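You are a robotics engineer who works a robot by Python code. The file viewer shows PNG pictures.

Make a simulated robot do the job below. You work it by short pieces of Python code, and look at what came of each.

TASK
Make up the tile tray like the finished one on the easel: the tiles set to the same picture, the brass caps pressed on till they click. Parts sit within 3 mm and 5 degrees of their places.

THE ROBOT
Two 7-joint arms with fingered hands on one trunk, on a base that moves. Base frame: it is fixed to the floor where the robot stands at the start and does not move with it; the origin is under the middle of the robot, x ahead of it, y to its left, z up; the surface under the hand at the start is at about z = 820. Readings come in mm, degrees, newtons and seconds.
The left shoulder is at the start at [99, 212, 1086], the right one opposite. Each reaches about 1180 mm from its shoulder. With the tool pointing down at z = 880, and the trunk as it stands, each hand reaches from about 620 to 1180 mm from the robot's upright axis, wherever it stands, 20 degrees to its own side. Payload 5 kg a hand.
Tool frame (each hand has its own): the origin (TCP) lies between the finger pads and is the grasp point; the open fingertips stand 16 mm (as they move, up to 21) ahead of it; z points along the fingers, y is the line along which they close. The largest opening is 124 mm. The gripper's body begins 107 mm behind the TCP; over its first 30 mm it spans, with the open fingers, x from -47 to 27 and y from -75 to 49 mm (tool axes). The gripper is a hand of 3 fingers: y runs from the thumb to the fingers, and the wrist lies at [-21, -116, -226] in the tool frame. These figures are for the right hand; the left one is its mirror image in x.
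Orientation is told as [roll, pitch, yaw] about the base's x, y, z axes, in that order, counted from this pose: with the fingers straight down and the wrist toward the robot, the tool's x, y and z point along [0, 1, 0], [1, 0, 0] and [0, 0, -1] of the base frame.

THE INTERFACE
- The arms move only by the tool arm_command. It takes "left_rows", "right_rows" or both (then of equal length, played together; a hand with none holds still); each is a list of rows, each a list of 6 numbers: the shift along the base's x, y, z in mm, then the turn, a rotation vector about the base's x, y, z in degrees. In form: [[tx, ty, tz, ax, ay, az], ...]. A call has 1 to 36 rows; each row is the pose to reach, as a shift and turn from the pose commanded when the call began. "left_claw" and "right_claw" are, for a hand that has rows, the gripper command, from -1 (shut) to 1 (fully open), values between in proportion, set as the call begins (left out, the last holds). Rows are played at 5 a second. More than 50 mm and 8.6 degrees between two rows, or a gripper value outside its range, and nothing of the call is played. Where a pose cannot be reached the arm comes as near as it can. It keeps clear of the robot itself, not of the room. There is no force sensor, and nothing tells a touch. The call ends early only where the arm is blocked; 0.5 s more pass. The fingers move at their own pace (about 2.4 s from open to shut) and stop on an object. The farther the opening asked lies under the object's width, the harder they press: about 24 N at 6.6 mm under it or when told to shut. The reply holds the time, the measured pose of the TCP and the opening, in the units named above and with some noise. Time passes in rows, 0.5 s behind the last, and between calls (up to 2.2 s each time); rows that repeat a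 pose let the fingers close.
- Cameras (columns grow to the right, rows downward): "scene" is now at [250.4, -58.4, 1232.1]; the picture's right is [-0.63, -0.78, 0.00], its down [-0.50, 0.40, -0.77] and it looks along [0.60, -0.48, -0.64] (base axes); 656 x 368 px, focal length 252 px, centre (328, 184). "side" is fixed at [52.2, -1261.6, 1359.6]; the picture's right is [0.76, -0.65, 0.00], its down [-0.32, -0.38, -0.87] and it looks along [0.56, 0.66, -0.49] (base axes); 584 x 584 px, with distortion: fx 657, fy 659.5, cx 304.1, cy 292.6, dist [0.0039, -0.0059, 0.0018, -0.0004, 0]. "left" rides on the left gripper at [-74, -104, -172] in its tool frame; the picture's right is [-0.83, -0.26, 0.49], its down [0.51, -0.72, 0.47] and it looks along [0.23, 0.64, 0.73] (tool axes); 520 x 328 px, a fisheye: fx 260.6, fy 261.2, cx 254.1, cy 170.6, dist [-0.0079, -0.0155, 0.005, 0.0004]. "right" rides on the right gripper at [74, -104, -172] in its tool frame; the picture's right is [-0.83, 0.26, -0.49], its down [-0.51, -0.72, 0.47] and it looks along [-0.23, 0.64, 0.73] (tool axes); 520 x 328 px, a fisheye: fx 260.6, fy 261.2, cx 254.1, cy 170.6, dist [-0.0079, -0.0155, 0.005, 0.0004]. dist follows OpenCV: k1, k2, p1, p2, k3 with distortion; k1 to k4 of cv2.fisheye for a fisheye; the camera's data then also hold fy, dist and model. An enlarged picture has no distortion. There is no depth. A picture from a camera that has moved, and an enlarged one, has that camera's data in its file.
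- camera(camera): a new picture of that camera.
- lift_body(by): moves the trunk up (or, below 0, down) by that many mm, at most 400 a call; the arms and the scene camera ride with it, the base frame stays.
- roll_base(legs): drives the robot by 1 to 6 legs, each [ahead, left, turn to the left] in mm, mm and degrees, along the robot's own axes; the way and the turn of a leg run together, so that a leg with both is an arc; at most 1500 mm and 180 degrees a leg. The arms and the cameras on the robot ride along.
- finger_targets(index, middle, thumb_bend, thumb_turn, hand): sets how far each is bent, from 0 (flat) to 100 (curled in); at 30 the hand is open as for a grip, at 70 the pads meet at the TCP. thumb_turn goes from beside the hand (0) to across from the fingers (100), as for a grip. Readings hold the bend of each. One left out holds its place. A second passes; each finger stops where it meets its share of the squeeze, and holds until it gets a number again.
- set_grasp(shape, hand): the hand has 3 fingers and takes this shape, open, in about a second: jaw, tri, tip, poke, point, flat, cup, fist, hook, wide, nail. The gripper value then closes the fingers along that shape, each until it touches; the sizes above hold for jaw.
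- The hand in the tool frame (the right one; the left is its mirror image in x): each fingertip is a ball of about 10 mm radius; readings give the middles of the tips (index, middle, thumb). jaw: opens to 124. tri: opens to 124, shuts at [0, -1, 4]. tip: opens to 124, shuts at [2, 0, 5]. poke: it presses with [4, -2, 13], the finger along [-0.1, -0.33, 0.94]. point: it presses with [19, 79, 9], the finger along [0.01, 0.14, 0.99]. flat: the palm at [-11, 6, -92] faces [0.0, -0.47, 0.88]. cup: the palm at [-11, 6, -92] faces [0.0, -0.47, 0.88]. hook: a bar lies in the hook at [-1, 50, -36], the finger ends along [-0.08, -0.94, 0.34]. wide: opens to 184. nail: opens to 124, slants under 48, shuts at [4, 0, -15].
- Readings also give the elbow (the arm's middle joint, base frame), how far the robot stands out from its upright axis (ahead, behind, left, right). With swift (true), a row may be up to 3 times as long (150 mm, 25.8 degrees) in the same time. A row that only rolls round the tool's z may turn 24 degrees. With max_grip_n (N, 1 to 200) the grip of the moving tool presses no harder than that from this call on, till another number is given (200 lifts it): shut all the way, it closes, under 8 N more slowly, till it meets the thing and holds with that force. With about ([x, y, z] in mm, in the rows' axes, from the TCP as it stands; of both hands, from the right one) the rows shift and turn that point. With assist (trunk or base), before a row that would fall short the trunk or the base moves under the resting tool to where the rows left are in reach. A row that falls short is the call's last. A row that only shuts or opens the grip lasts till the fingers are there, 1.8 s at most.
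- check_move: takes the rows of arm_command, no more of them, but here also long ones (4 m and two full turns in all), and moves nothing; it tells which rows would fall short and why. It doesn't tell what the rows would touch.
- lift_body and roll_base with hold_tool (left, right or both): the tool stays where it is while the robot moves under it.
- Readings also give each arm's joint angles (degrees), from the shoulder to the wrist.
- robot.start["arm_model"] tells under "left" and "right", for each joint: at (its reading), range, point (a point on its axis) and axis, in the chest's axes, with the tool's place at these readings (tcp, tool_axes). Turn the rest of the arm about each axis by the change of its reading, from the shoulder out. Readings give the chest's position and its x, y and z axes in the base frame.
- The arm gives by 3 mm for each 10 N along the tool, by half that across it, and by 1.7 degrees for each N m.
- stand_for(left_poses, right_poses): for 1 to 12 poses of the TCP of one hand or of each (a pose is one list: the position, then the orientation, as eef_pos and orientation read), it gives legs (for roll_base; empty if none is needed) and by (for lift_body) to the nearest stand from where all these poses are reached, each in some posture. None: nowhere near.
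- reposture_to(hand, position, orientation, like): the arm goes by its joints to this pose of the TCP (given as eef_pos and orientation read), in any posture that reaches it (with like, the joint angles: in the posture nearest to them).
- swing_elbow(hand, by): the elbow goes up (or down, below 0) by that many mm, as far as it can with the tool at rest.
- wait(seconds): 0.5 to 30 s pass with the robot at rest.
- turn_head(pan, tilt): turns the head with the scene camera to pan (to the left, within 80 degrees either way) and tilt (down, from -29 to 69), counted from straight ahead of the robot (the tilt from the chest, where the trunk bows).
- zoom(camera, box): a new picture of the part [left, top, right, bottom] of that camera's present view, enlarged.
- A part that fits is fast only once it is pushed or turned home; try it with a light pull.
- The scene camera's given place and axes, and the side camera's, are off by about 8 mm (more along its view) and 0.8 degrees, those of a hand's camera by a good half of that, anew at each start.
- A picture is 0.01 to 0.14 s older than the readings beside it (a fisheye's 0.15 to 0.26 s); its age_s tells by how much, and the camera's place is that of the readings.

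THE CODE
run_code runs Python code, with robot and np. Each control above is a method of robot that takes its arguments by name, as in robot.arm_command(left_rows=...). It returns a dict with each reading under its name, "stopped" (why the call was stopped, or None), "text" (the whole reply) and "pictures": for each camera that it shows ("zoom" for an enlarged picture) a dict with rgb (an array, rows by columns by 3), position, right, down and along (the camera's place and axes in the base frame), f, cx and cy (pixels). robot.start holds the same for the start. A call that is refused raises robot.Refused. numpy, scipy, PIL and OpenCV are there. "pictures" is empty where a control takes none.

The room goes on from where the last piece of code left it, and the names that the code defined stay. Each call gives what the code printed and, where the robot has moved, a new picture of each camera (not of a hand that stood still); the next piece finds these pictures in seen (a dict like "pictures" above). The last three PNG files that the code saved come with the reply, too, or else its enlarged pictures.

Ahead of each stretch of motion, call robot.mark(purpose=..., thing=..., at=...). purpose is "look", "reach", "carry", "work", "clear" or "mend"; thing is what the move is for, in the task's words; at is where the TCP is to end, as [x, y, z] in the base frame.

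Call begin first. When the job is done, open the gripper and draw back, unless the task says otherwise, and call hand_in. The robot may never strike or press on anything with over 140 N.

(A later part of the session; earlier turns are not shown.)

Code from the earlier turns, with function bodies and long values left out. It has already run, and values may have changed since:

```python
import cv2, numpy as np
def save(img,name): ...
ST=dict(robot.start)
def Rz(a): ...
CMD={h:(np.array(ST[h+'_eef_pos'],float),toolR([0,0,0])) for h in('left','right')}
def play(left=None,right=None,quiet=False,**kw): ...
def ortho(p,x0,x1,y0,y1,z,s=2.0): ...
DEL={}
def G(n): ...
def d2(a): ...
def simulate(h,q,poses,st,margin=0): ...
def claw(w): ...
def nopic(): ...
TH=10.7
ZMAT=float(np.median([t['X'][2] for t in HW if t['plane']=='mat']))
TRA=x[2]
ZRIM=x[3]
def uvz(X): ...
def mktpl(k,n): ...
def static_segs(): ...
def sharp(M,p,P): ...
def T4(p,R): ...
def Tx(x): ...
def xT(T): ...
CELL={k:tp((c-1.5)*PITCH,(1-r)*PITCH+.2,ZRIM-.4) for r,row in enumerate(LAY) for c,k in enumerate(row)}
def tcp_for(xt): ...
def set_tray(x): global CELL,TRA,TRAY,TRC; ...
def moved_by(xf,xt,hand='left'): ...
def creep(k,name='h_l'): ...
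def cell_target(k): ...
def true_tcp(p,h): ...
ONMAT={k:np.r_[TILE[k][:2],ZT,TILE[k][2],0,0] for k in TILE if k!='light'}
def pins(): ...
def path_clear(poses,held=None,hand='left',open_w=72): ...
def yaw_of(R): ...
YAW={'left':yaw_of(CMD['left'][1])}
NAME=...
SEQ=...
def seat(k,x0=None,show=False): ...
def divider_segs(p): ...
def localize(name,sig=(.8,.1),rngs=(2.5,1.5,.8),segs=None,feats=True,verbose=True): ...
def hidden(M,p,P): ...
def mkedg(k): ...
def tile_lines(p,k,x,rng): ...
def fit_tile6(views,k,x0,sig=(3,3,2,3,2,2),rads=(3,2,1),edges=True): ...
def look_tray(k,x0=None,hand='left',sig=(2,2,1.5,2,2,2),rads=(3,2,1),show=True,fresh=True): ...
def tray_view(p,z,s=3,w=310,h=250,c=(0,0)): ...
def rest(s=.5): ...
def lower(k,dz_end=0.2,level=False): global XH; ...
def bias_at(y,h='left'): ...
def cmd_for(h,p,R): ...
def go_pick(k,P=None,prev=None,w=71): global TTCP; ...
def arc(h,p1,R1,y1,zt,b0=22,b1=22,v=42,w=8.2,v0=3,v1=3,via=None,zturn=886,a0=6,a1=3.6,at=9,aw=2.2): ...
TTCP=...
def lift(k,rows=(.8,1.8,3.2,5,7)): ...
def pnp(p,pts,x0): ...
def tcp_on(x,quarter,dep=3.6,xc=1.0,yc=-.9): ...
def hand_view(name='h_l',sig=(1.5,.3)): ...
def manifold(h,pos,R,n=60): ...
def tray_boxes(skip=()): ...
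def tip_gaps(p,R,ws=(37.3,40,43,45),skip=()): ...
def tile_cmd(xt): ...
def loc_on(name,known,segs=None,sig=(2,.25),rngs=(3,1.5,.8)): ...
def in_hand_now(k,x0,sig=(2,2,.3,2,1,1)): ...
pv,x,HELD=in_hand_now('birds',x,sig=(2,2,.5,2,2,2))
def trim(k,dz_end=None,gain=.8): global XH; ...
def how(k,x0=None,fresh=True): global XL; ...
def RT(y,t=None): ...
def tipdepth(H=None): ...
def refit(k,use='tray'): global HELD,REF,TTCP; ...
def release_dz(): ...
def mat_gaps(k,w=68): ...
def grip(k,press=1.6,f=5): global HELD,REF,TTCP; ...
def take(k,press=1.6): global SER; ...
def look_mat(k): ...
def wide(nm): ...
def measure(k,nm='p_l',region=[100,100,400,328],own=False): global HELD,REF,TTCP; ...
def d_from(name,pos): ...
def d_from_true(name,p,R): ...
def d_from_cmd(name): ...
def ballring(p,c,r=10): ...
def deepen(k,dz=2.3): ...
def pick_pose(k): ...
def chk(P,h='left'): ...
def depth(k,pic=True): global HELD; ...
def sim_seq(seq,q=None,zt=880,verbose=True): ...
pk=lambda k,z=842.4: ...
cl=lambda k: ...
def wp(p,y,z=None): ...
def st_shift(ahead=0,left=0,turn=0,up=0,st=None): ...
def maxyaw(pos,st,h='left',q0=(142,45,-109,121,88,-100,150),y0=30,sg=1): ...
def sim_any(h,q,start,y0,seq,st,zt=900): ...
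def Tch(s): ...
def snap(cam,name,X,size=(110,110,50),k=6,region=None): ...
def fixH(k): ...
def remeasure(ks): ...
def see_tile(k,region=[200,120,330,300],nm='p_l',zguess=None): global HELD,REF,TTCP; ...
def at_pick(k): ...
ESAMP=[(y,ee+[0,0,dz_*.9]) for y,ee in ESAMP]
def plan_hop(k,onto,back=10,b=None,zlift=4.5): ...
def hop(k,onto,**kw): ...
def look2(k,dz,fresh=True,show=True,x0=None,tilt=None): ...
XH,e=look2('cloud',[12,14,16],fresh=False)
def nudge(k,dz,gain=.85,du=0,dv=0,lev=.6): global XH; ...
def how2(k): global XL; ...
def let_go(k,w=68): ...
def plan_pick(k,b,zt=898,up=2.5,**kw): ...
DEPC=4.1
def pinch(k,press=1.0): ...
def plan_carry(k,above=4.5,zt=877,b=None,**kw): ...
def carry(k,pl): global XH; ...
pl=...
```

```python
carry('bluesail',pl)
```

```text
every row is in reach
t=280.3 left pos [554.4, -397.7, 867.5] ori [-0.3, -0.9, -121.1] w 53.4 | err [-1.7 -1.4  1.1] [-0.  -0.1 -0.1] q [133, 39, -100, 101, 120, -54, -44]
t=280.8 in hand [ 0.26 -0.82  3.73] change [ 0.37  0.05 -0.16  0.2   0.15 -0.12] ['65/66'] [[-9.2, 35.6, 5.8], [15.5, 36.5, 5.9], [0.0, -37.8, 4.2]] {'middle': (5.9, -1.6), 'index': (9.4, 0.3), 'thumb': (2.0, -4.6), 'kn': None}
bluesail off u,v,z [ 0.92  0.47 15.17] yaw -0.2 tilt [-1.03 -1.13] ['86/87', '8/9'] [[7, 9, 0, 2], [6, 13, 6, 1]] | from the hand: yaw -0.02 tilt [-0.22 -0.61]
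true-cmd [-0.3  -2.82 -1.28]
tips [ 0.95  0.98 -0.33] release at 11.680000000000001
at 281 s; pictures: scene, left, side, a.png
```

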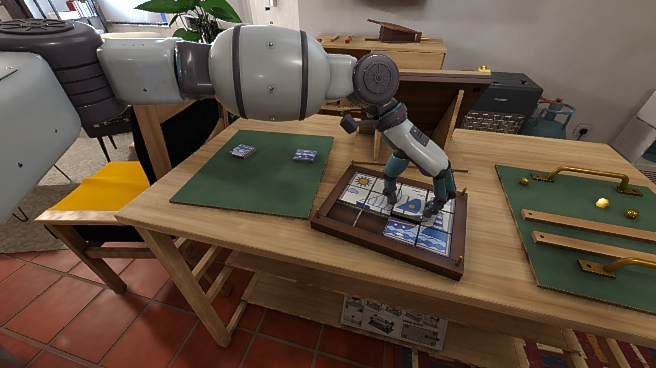

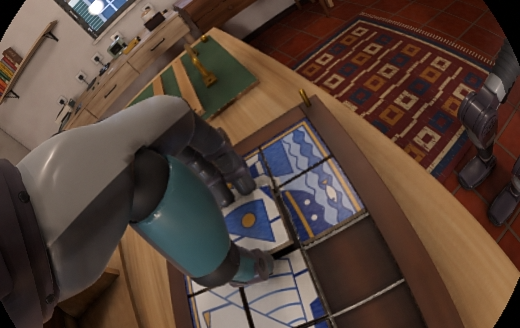

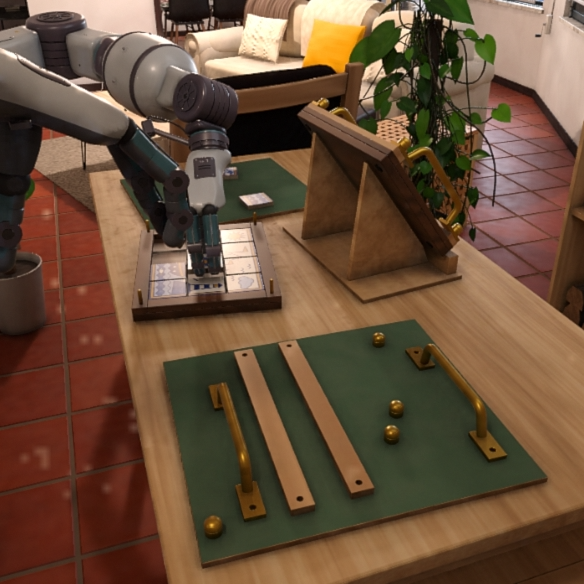

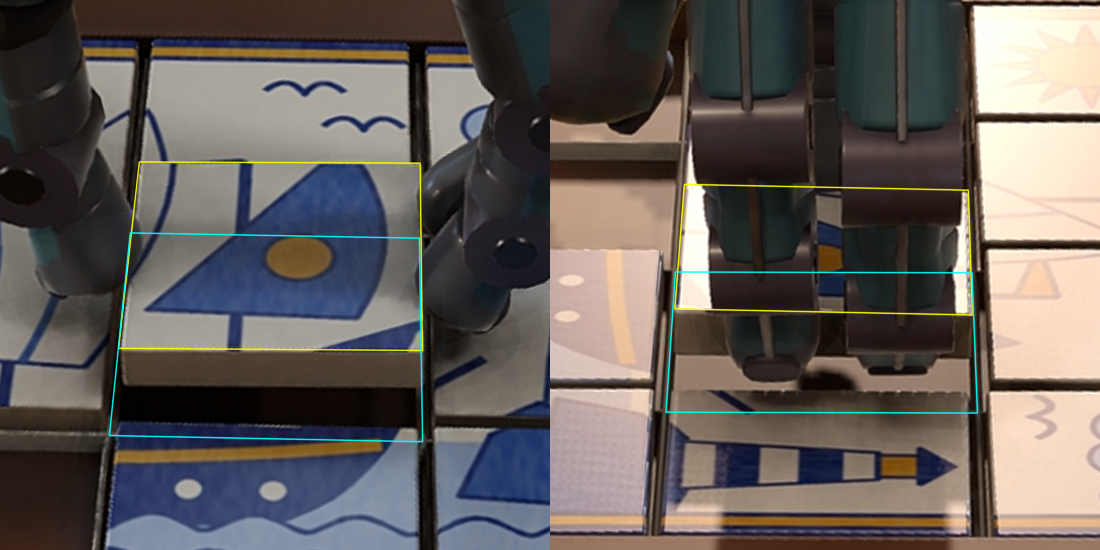

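```python
nudge('bluesail',11.8,du=-.15,gain=.9)
```

```text
t=281.8 left pos [554.4, -397.4, 863.7] ori [0.4, -0.5, -120.5] w 53.4 | err [-1.8 -2.1  0.6] [-0.3 -0.2  0.3] q [133, 40, -100, 102, 119, -53, -43]
bluesail off u,v,z [ 0.02 -0.24 11.75] yaw 0.32 tilt [-0.27 -0.9 ] ['85/87', '8/9'] [[7, 13, 1, 3], [6, 14, 7, 0]] | from the hand: yaw 0.16 tilt [ 0.28 -0.05]
true-cmd [-0.56 -2.69 -1.34]
at 282 s; pictures: scene, left, side, a.png
```

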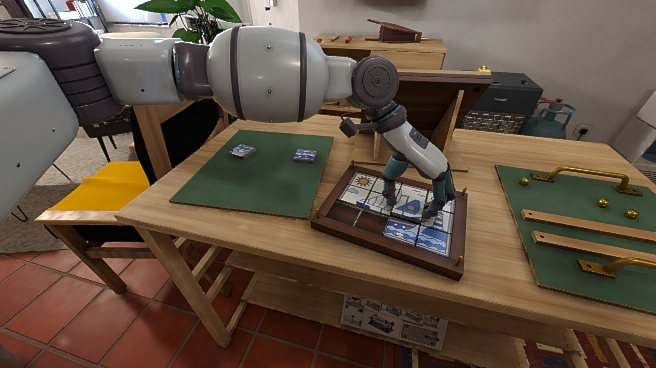

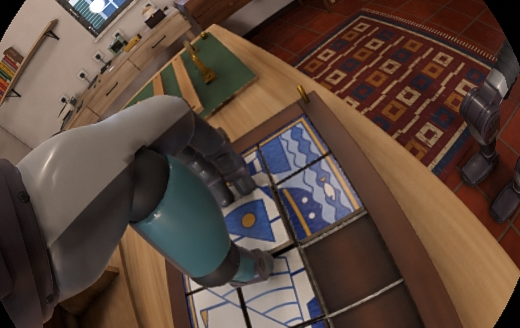

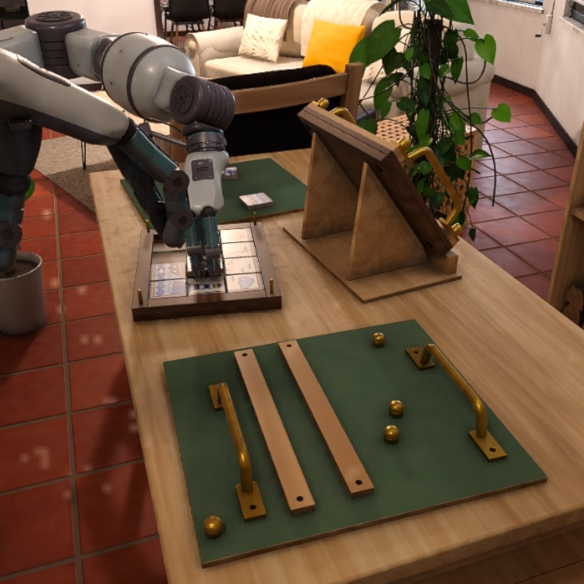

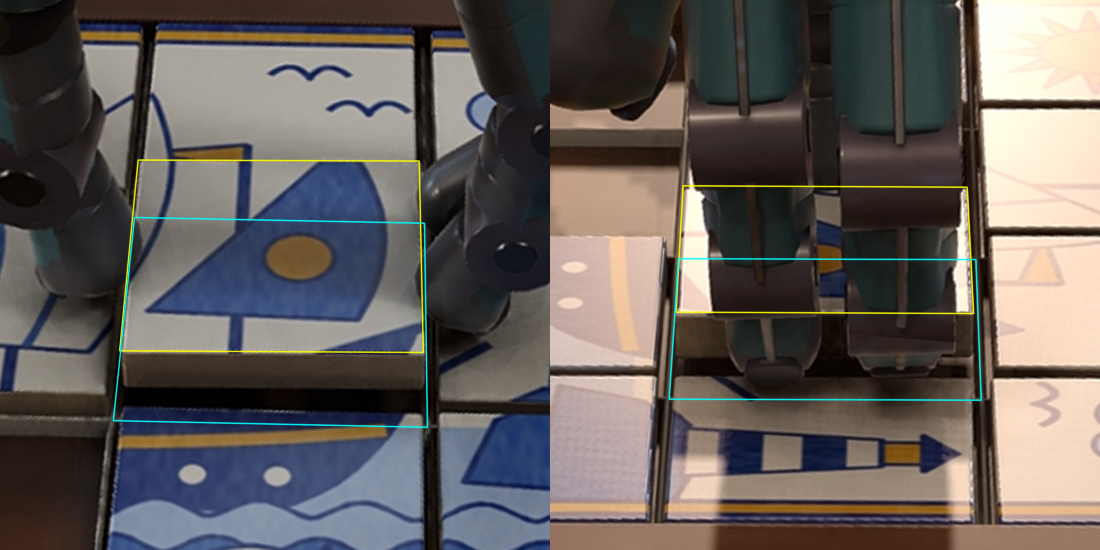

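```python
print(let_go('bluesail'))
```

```text
bluesail lies off u,v,z [-0.61  0.05  0.3 ] yaw -0.32 tilt [-0.57 -0.03] ['89/90', '15/17'] [[3, 14, 0, 6], [6, 13, 2, 8]]
True
at 284 s; pictures: scene, left, side, a.png
```

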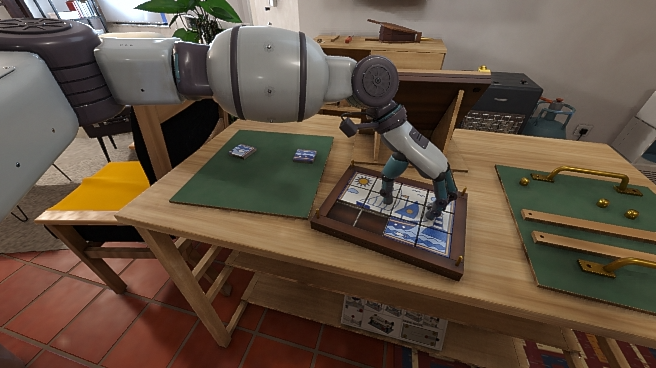

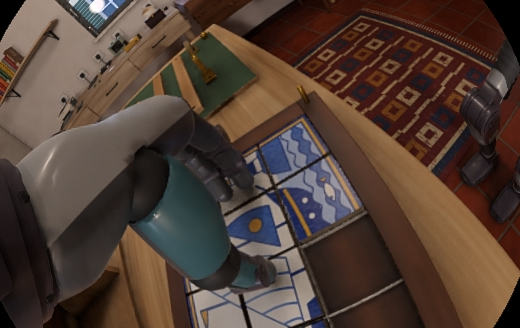

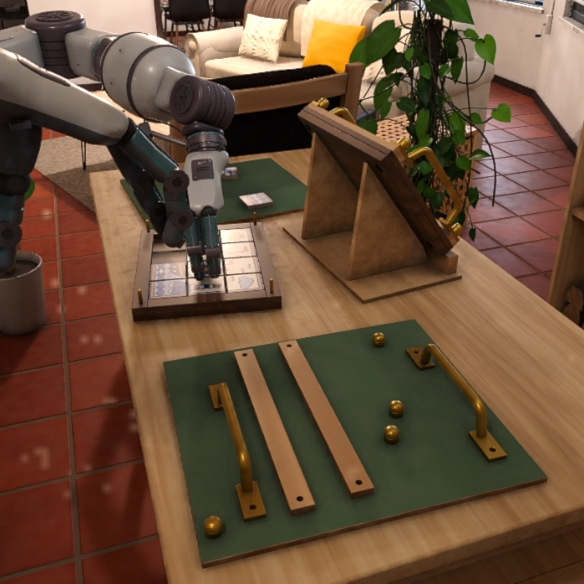

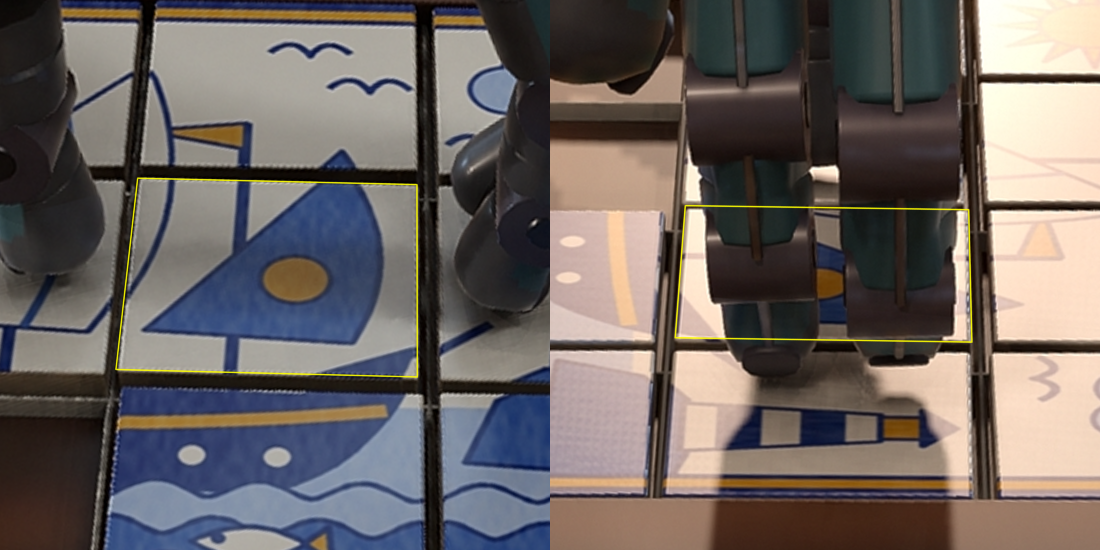

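```python
v=snap('scene','t_sc',None,region=[155,115,375,250])
def gridded(p,x0,x1,y0,y1,z,s=2.0,step=50):
    im=ortho(p,x0,x1,y0,y1,z,s).copy()
    for x in np.arange(np.ceil(x0/step)*step,x1,step):
        r_=int((x1-x)*s); cv2.line(im,(0,r_),(im.shape[1],r_),(255,255,255),1); cv2.putText(im,f'{x:.0f}',(2,r_-3),0,.45,(255,255,0),1)
    for y in np.arange(np.ceil(y0/step)*step,y1,step):
        c_=int((y1-y)*s); cv2.line(im,(c_,0),(c_,im.shape[0]),(255,255,255),1); cv2.putText(im,f'{y:.0f}',(c_+2,12),0,.45,(255,255,0),1)
    return im
save(gridded(v,500,1080,-380,200,ZMAT,1.8),'a.png')
```

```text
at 284 s; pictures: a.png
```

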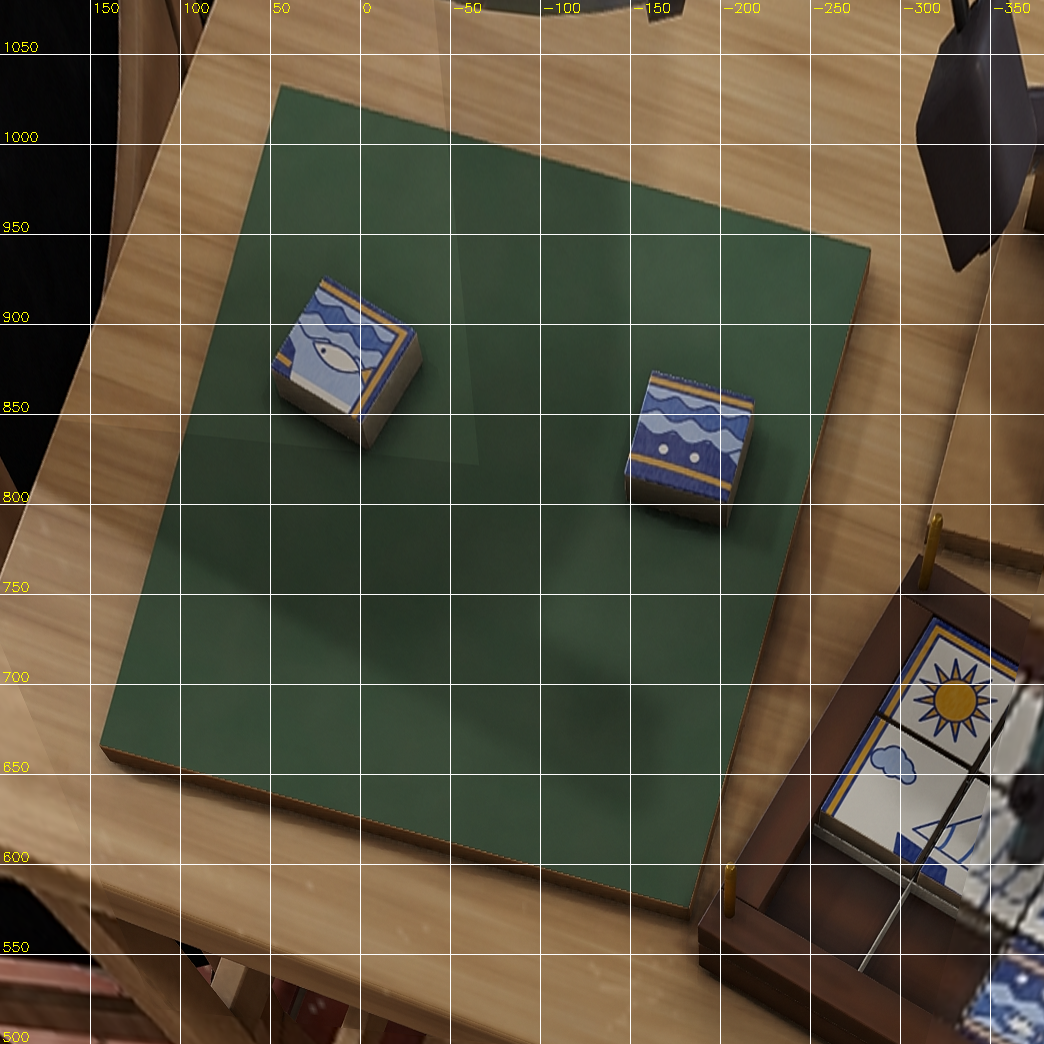

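```python
NEW=dict(remeasure(list(ONMAT)))
for k in NEW: ONMAT[k][[0,1,3]]+=((NEW[k]-ONMAT[k])[[0,1,3]]-[.25,.35,0])*.8
P=plan_pick('fishc',(-.6,-2.2,1.0),zt=894,up=2.0)
if chk(P): go_pick('fishc',P,w=68)
```

```text
fishc moved [ 0.18  0.44 -0.07 -0.  ] ['108/108', '44/64'] [[14, 11, 14, 13], [1, 1, 10, 9]]
hull moved [-0.06  0.26 -0.01  0.1 ] ['110/110', '102/105'] [[14, 0, 12, 13], [0, 0, 14, 0]]
fishc 22 rows, pins 49.1 sim (array([127.25,  55.91, -96.52,  56.92, 130.77, -89.84, -96.45]), 0.3, 109, 193, 6)
every row is in reach
t=288.3 left pos [865.4, 3.5, 843.8] ori [0.3, -0.3, -121.2] w 66.7 | err [-1.6 -2.3  0.1] [-0.1 -0.3  0.1] q [127, 56, -96, 58, 131, -89, -96]
fishc in hand [0.36 0.75 5.29] yaw off -0.13 ['78/78'] true-cmd [ 0.2  -1.54  0.17] span 88.4 [[-8.5, 43.3, 5.5], [16.1, 43.6, 5.4], [0.4, -44.9, 4.1]]
at 289 s; pictures: scene, left, side, a.png
```

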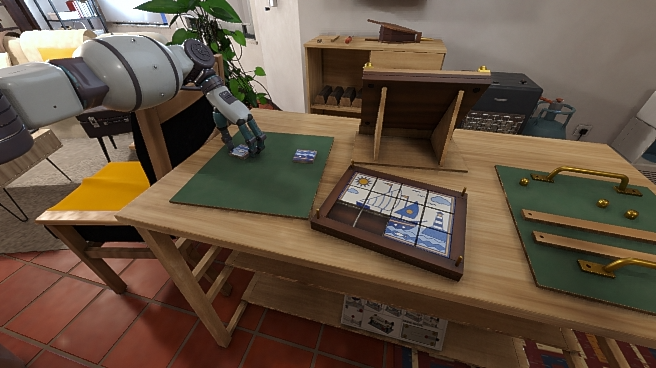

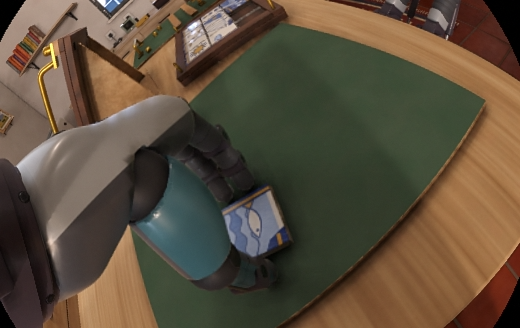

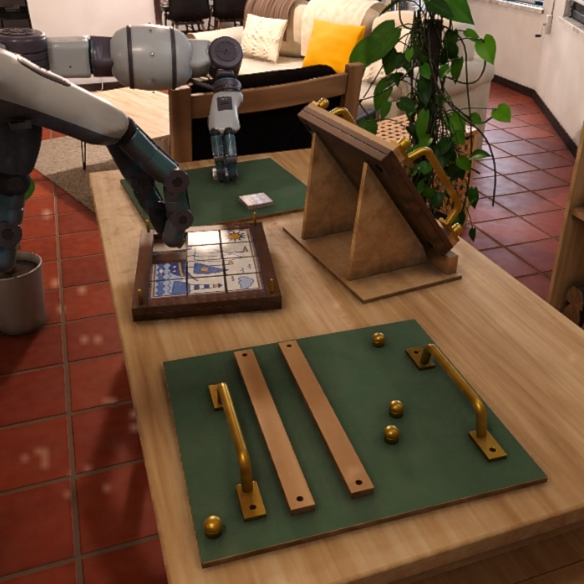

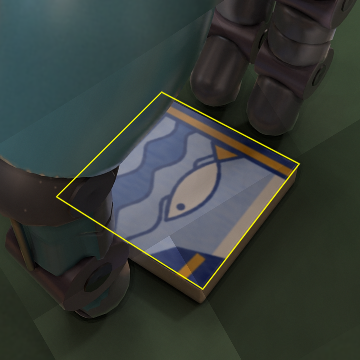

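```python
DEPC=4.0
pinch('fishc'); SER=[]
if HELD[2,3]<4.75: d=lift('fishc',rows=(.4,.9,1.7,3.2,5.5)); print(d,tipdepth())
```

```text
t=290.2 left pos [864.5, 4.2, 843.7] ori [0.4, -0.2, -121.2] w 54.4 | err [-1.7 -1.   1.8] [-0.1 -0.4  0.1] q [127, 56, -96, 58, 130, -89, -96]
fishc in hand [0.8  0.32 4.77] yaw off 0.05 ['73/73'] true-cmd [ 0.38 -1.05  1.44] span 74.3 [[-9.0, 36.2, 4.7], [15.3, 35.4, 5.1], [0.2, -38.5, 3.2]]
at 290 s; pictures: scene, left, side, n.png
```

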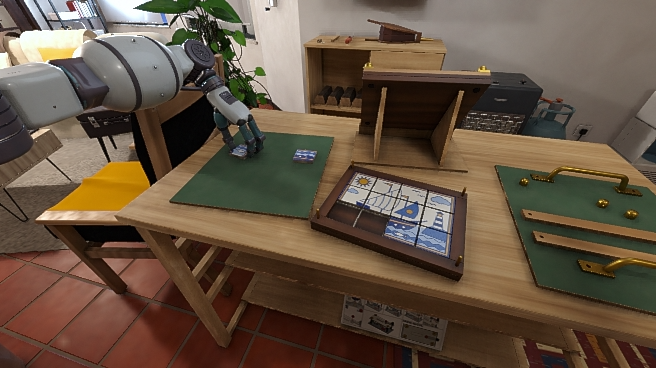

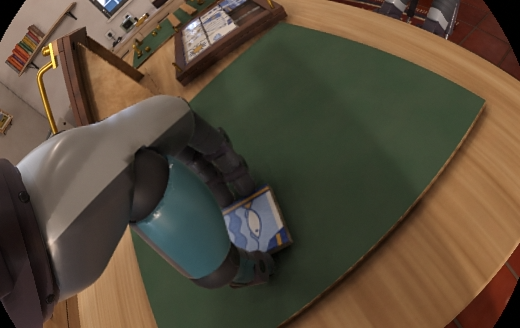

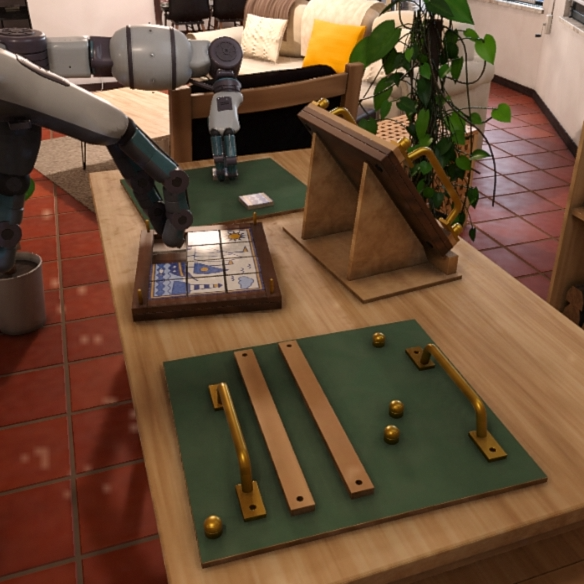

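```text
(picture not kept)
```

```python
d=lift('fishc',rows=(.6,1.1,1.6,2.4,4,6.3)); print(d,tipdepth())
```

```text
t=291.6 in hand [0.83 0.2  4.98] change [ 0.09  0.09 -0.21 -0.22  2.04 -0.12] ['72/72'] [[-9.0, 36.2, 4.7], [15.3, 35.4, 5.1], [0.2, -38.5, 3.2]] {'middle': (1.4, 2.6), 'index': (-0.0, 0.0), 'thumb': (-1.4, 0.4), 'kn': (-0.5, 0.3)}
4.976550362163152 [ 0.02 -0.93 -1.48]
at 292 s; pictures: scene, left, side, a.png
```

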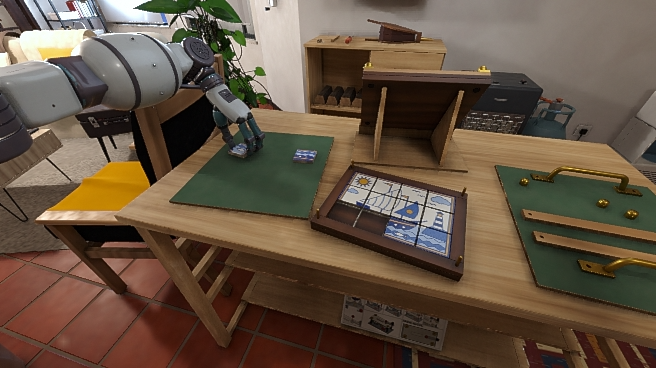

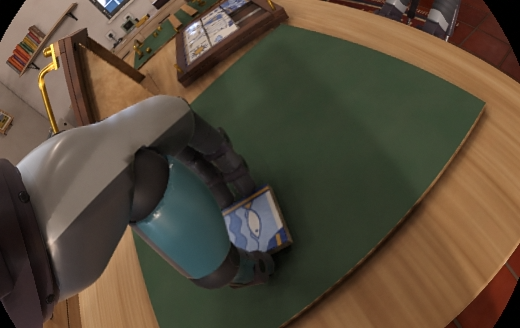

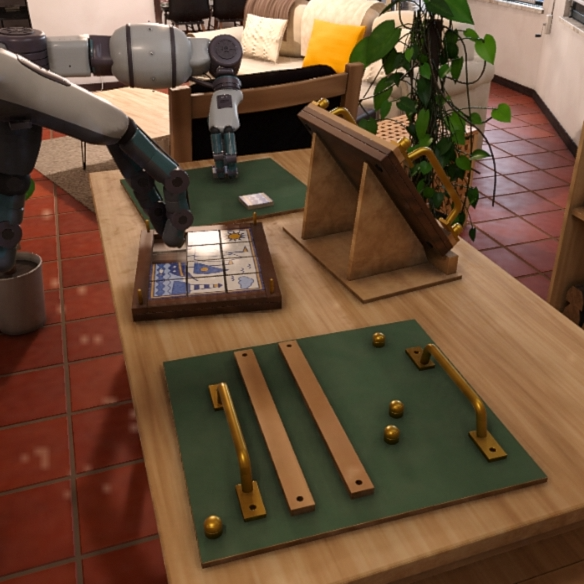

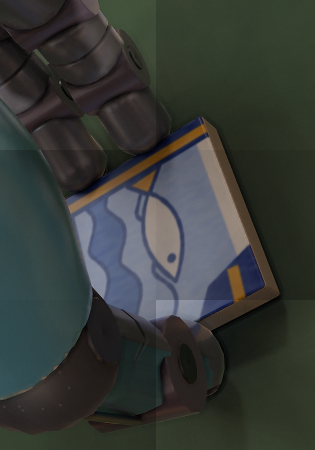

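```python
hop('fishc','hull',b=(-.3,-1.8,.3),zlift=5.5)
```

```text
15 rows to [ 809.5 -178.8  854.1] -105.3 (array([129.35,  52.95, -97.57,  76.6 , 126.5 , -66.94, -64.55]), 0.3, 63, 200, 5)
t=295.1 left pos [810.0, -180.0, 856.2] ori [0.2, -0.5, -105.1] w 54.1 | err [ 0.5 -1.2  2.1] [-0.2 -0.2  0.2] q [131, 53, -99, 77, 127, -66, -64]
t=295.1 in hand [0.92 0.23 5.17] change [ 0.15  0.01 -0.4  -0.24  1.99 -0.04] ['75/75'] [[-9.0, 36.2, 4.7], [15.3, 35.4, 5.1], [0.2, -38.5, 3.2]] {'middle': (7.0, 6.7), 'index': (-1.9, 1.7), 'thumb': (-2.8, 2.5), 'kn': None}
[-0.13 -1.05 -1.73]
at 295 s; pictures: scene, left, side, a.png
```

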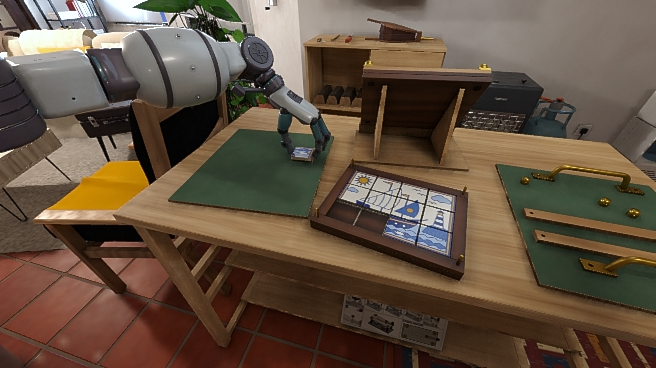

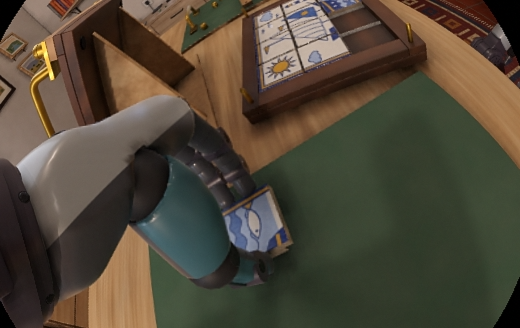

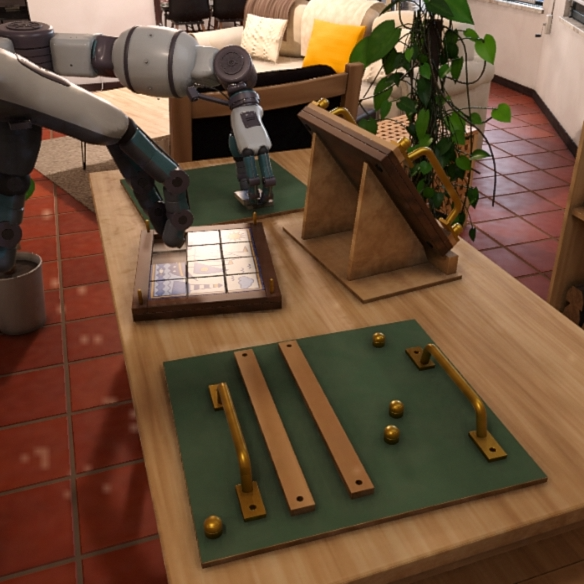

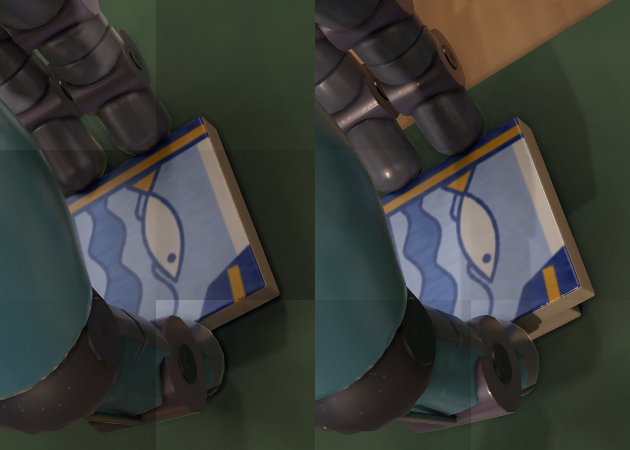

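```python
d=deepen('fishc',3.4)
for via in ([650,-200],[660,-230],[640,-240],[670,-260]): pl=plan_carry('fishc',via=via,zt=877,above=7,b=(-2,-1,-1.5))
```

```text
t=297.8 in hand [1.69 0.36 2.  ] change [ 0.75 -0.48  2.77  0.43  0.5  -0.27] ['69/69'] [[-9.0, 36.9, 5.5], [16.3, 37.3, 5.7], [0.0, -38.0, 2.8]] {'middle': (5.8, 2.2), 'index': (-1.5, -2.9), 'thumb': (-1.2, -0.6), 'kn': None}
tip depth [2.67 2.37 1.58]
fishc 30 rows, to yaw 58.8 pins 13.7 sim (array([ 141.69,   31.88, -107.71,  114.97,   88.58, -112.46,  163.31]), 0.2, 63, 204, 15)
fishc 30 rows, to yaw 58.8 pins 13.7 sim (array([ 142.59,   31.63, -108.77,  114.97,   89.07, -111.59,  163.33]), 0.2, 62, 204, 15)
fishc 30 rows, to yaw 58.8 pins 13.7 sim (array([ 142.67,   31.6 , -108.86,  114.97,   89.12, -111.51,  163.33]), 0.2, 61, 204, 15)
fishc 30 rows, to yaw 58.8 pins 13.7 sim (array([ 143.58,   31.33, -109.93,  114.97,   89.62, -110.63,  163.34]), 0.2, 52, 204, 15)
at 298 s; pictures: scene, left, side, a.png
```

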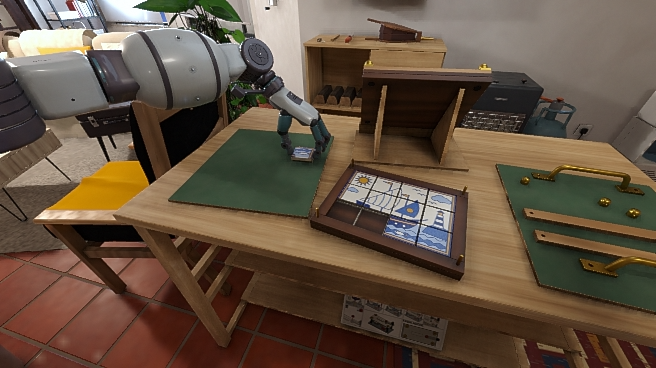

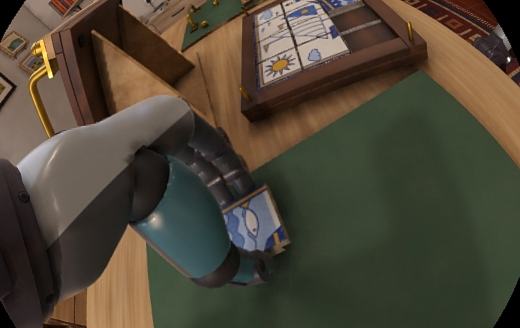

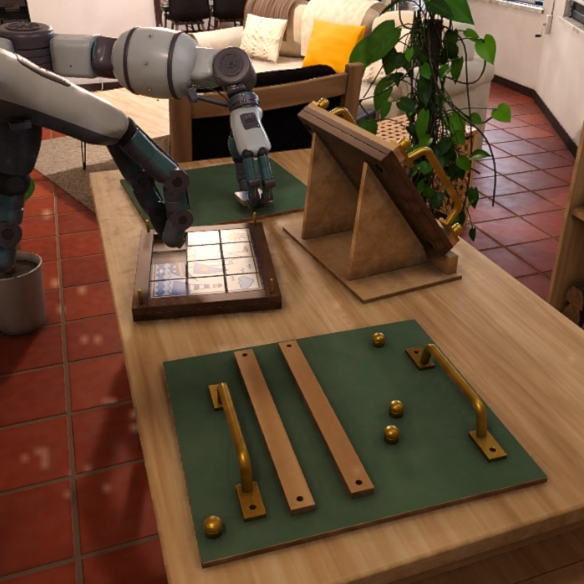

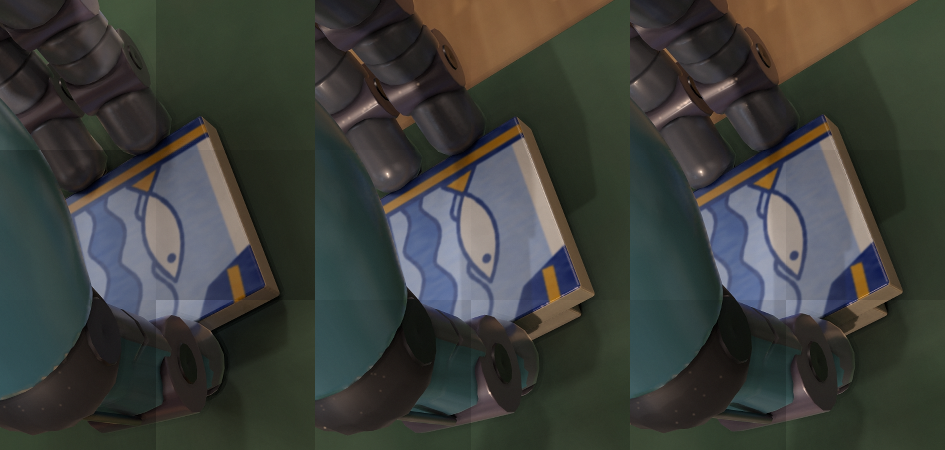

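```python
pl=plan_carry('fishc',via=[655,-215],zt=877,above=7,b=(-2,-1,-1.5))
pe,Re=pl[0][-1]
if chk(pl[0][:-1]+[(pe-[0,0,5],Rz(2)@Re),(pe-[0,0,5],Rz(5)@Re)]): carry('fishc',pl)
```

```text
fishc 30 rows, to yaw 58.8 pins 13.7 sim (array([ 142.13,   31.76, -108.23,  114.97,   88.82, -112.03,  163.32]), 0.2, 63, 204, 15)
every row is in reach
every row is in reach
t=304.1 left pos [567.7, -261.9, 868.5] ori [0.7, -0.8, 59.0] w 53.1 | err [-1.8 -1.   0.7] [ 0.3 -0.   0.2] q [150, 28, -118, 115, 94, -104, 164]
t=304.6 in hand [1.92 0.14 2.6 ] change [ 1.06 -0.41  2.17 -0.25  2.35  0.14] ['71/71'] [[-9.0, 36.9, 5.5], [16.3, 37.3, 5.7], [1.0, -38.2, 4.5]] {'middle': None, 'index': (-6.8, -4.0), 'thumb': (-10.2, -10.8), 'kn': (-18.4, 5.4)}
fishc off u,v,z [ 0.2   0.28 17.85] yaw -0.33 tilt [1.53 0.69] ['109/109', '3/10'] [[4, 0, 0, 14], [0, 3, 0, 14]] | from the hand: yaw -0.68 tilt [1.85 0.41]
true-cmd [-1.42 -1.68 -1.17]
tips [2.66 1.58 0.77] release at 13.360000000000001
at 305 s; pictures: scene, left, side, a.png
```

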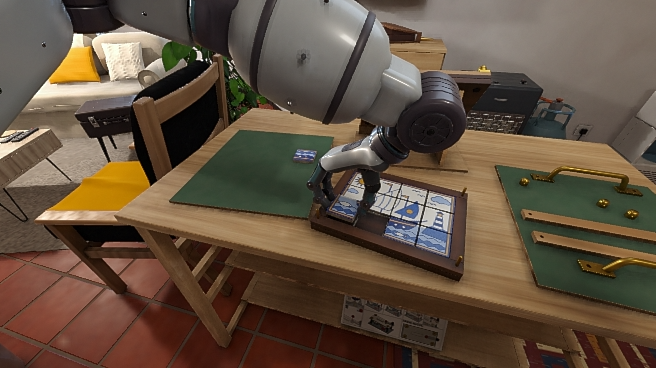

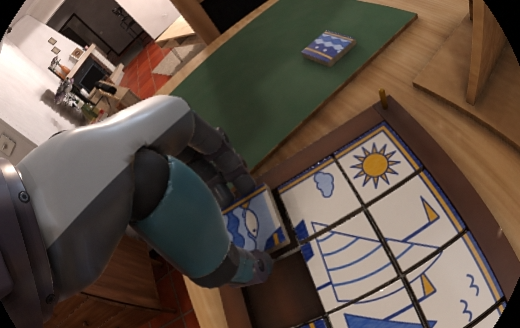

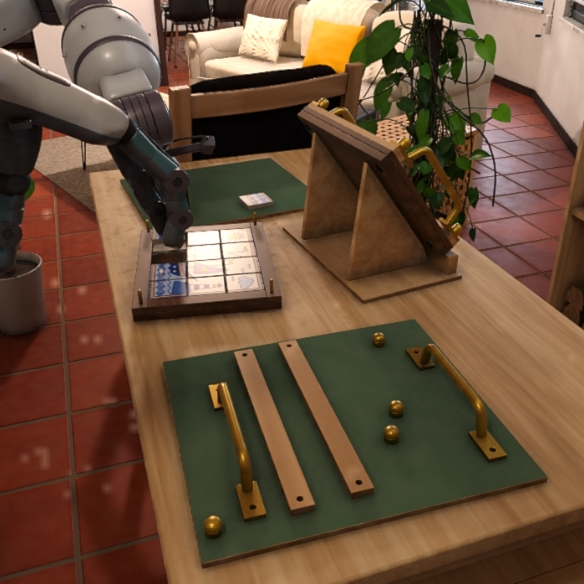

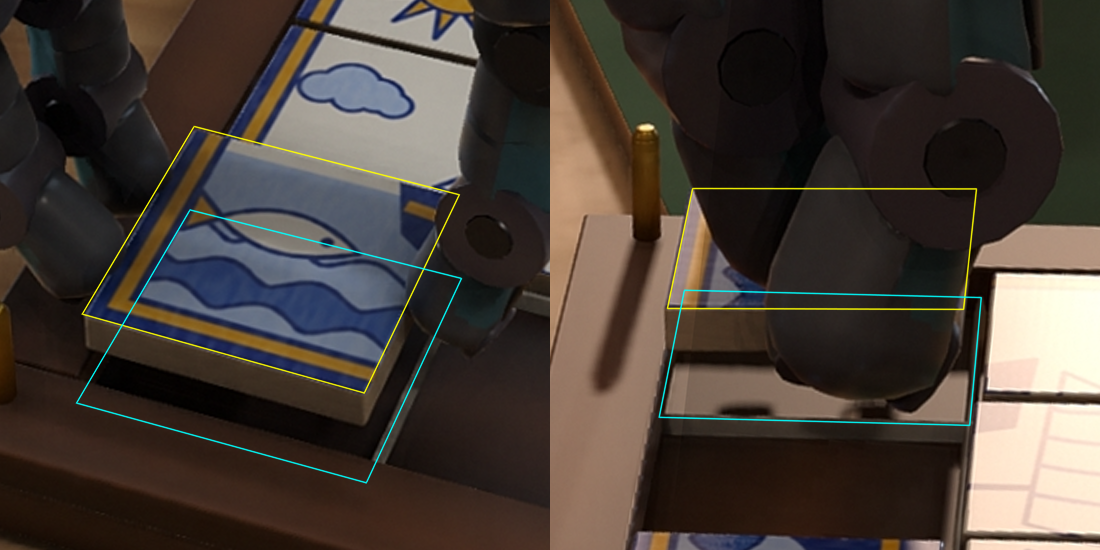

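```python
def look_hand(k,x):
    T=Tx(x)@np.linalg.inv(HELD); snap('left','h_l',None,region=[190,60,500,328]); DEL['h_l']=d_from_true('h_l',T[:3,3],CMD['left'][1])
    pv=localize('h_l',(2,.3),rngs=(4,2.5,1.5,.8)); x2,inf=fit_tile6([pv],k,xT(T4(*true_tcp(pv,'left'))@HELD),(2,2,.4,2,2,2),(3,2,1))
    print('  hand camera: off',(uvz(x2[:3])-uvz(CELL[k])).round(2),'yaw',round((x2[3]-TRA+180)%360-180,2),'tilt',x2[4:].round(2),inf['nf'])
    x3,inf=fit_tile6([pv,G('h_sc')],k,x2,(2,2,2,2,2,2),(3,2,1))
    print('  hand+head: off',(uvz(x3[:3])-uvz(CELL[k])).round(2),'yaw',round((x3[3]-TRA+180)%360-180,2),'tilt',x3[4:].round(2),inf['nf'])
    return x3
x3=look_hand('fishc',XH); XH=(XH+x3)/2; XH[3]=x3[3]
nudge('fishc',13.0,gain=.9,lev=.9); x3=look_hand('fishc',XH)
```

```text
h_l d [ 1.14 -0.1  -1.07  0.02 -0.51  0.03] rim [ 0 53 52 11  0 41 46  9] div 0 of 0 feats 67
  hand camera: off [ 0.27 -0.24 18.72] yaw -0.46 tilt [1.21 0.82] ['73/73']
  hand+head: off [ 0.39 -0.34 18.49] yaw -0.31 tilt [1.46 0.76] ['58/72', '109/109']
t=305.6 left pos [568.0, -262.2, 863.5] ori [2.6, 0.2, 59.0] w 53.7 | err [-1.6 -1.9  1. ] [ 0.3  0.4 -0.1] q [149, 29, -118, 114, 94, -104, 162]
fishc off u,v,z [-0.51  0.51 12.41] yaw -0.39 tilt [-0.34 -0.34] ['109/109', '1/9'] [[3, 0, 0, 14], [0, 5, 0, 14]] | from the hand: yaw -0.4 tilt [ 0.33 -0.44]
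true-cmd [-0.94 -1.78 -1.4 ]
  h_l d [ 1.87 -0.17 -0.94  0.   -0.6   0.47] rim [ 0 51 51 11  0 41 43 10] div 0 of 0 feats 67
  hand camera: off [-0.55  0.08 13.21] yaw -0.51 tilt [-0.59 -0.11] ['71/71']
  hand+head: off [-0.34 -0.04 12.99] yaw -0.33 tilt [-0.37 -0.2 ] ['48/71', '109/109']
at 306 s; pictures: scene, left, side, a.png
```

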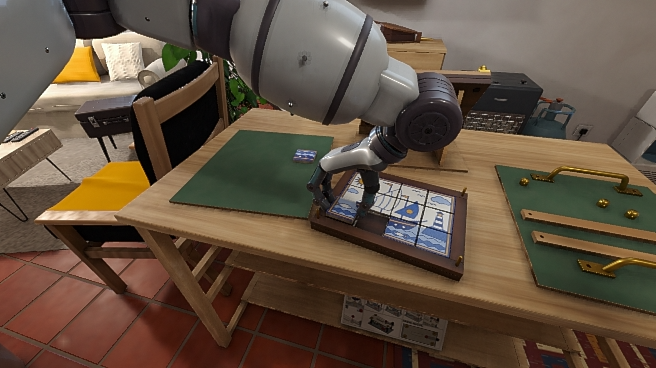

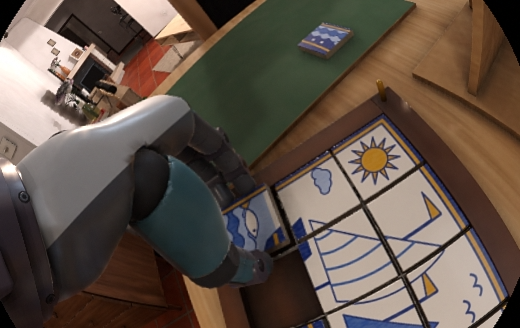

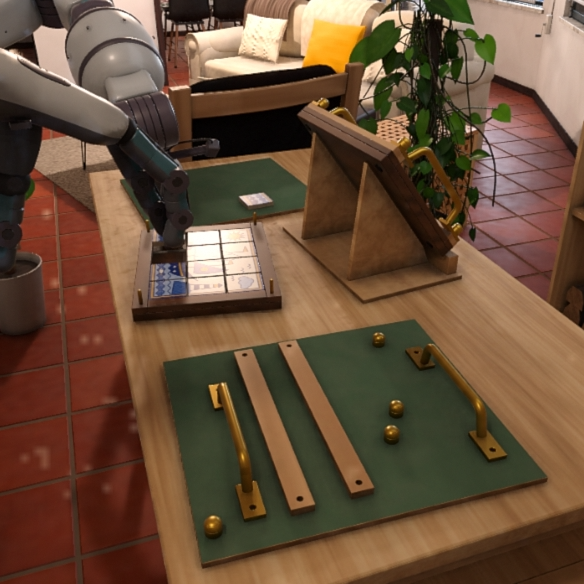

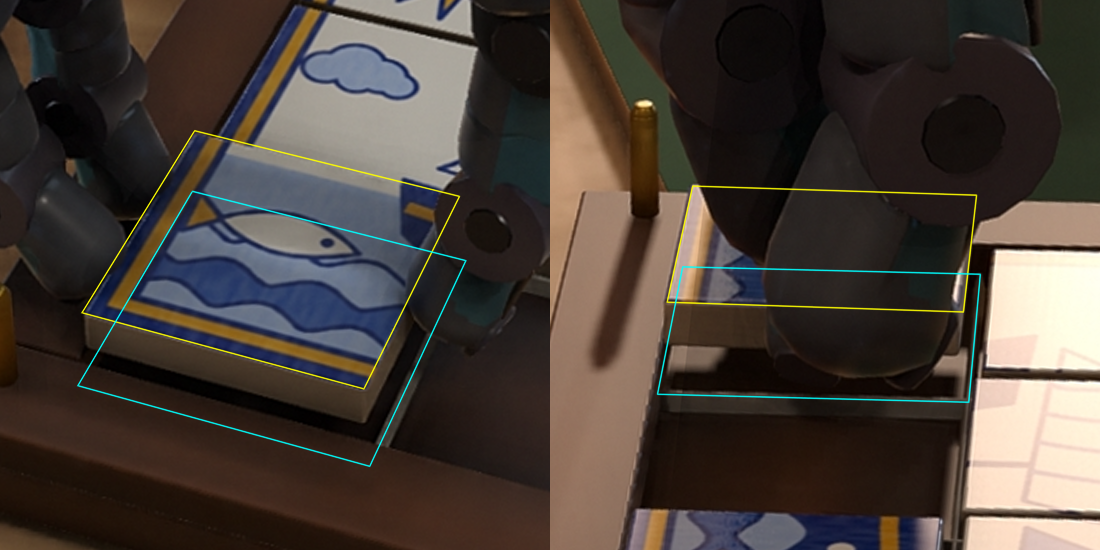

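```python
print(let_go('fishc',w=67))
```

```text
fishc lies off u,v,z [-0.56 -0.35  0.19] yaw 0.18 tilt [-0.21 -0.03] ['109/109', '16/16'] [[5, 11, 0, 7], [9, 1, 1, 0]]
True
at 307 s; pictures: scene, left, side, a.png
```

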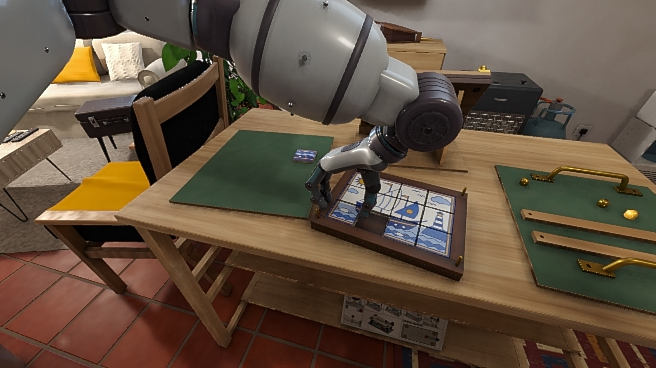

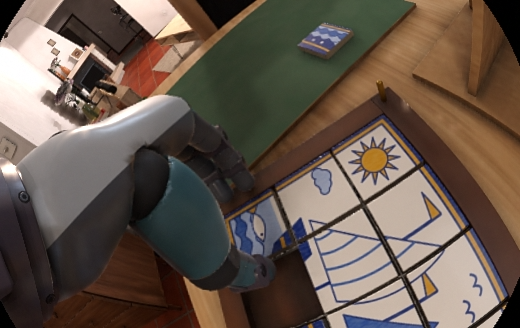

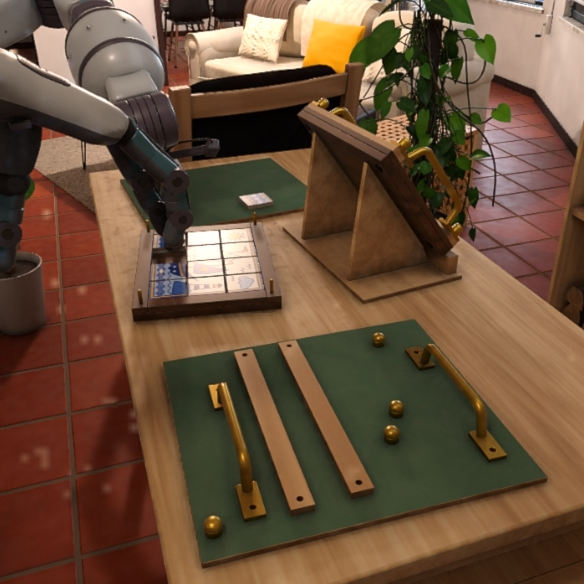

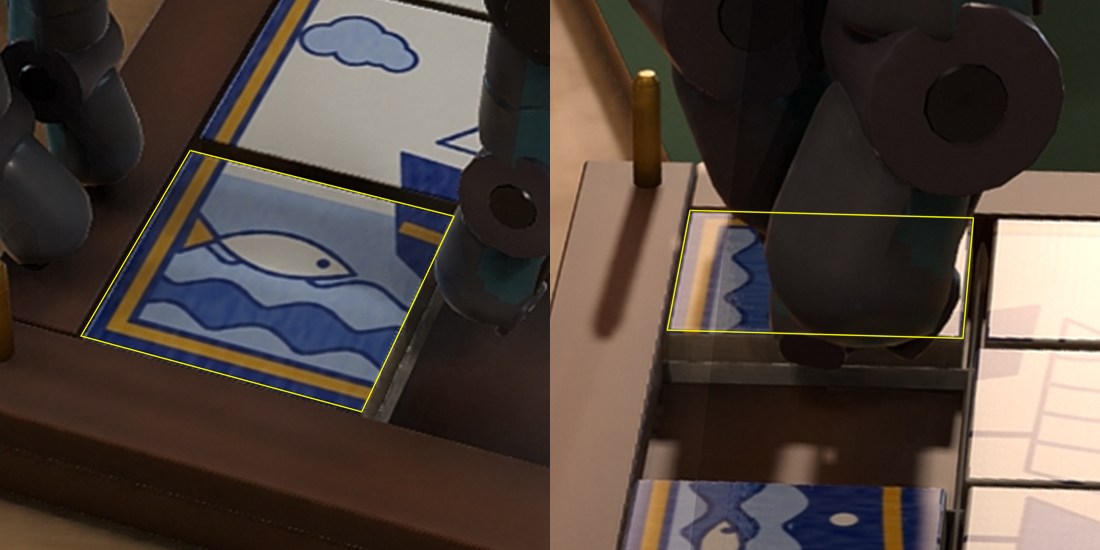

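```python
NEW=dict(remeasure(list(ONMAT)))
for k in NEW: ONMAT[k][[0,1,3]]+=((NEW[k]-ONMAT[k])[[0,1,3]]-[.25,.35,0])*.8
P=plan_pick('hull',(-.3,-1.8,.6),zt=892,up=2.0,zturn=872,via=[700,-200])
print(np.array([np.r_[p,yaw_of(R)] for p,R in P]).round(0))
if path_clear(P)>6 and chk(P): go_pick('hull',P,w=68)
```

```text
hull moved [ 0.16  0.37 -0.03  0.06] ['110/110', '103/109'] [[14, 11, 11, 14], [0, 0, 14, 0]]
hull 29 rows, pins 13.6 sim (array([ 133.9 ,   51.06, -106.36,   74.43,  132.4 ,  -64.26,  -68.38]), 0.2, 58, 199, 17)
[[ 570. -260.  866.   59.]
 [ 570. -260.  874.   59.]
 [ 572. -259.  886.   57.]
 [ 584. -254.  892.   53.]
 [ 596. -248.  892.   45.]
 [ 607. -243.  892.   37.]
 [ 618. -238.  892.   29.]
 [ 628. -233.  892.   21.]
 [ 639. -228.  892.   13.]
 [ 650. -223.  892.    5.]
 [ 661. -219.  892.   -3.]
 [ 672. -215.  892.  -11.]
 [ 683. -211.  892.  -18.]
 [ 694. -207.  892.  -26.]
 [ 705. -203.  892.  -34.]
 [ 716. -200.  892.  -42.]
 [ 728. -197.  892.  -50.]
 [ 739. -195.  892.  -58.]
 [ 751. -192.  892.  -66.]
 [ 762. -191.  892.  -74.]
 [ 774. -189.  892.  -82.]
 [ 786. -187.  892.  -90.]
 [ 799. -185.  892.  -98.]
 [ 812. -183.  888. -103.]
 [ 819. -182.  876. -105.]
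 [ 819. -182.  863. -105.]
 [ 819. -182.  853. -105.]
 [ 819. -182.  847. -105.]
 [ 819. -182.  844. -105.]]
every row is in reach
t=313.5 left pos [817.4, -184.2, 844.5] ori [0.2, -0.5, -105.3] w 67.2 | err [-1.9 -2.2  0.5] [-0.2 -0.2  0.1] q [132, 52, -101, 75, 129, -66, -66]
hull in hand [1.2  0.59 6.88] yaw off 0.1 ['72/72'] true-cmd [-0.56 -0.86  1.36] span 88.6 [[-9.5, 43.1, 4.5], [16.1, 44.2, 4.9], [0.4, -45.0, 3.3]]
at 314 s; pictures: scene, left, side, a.png
```

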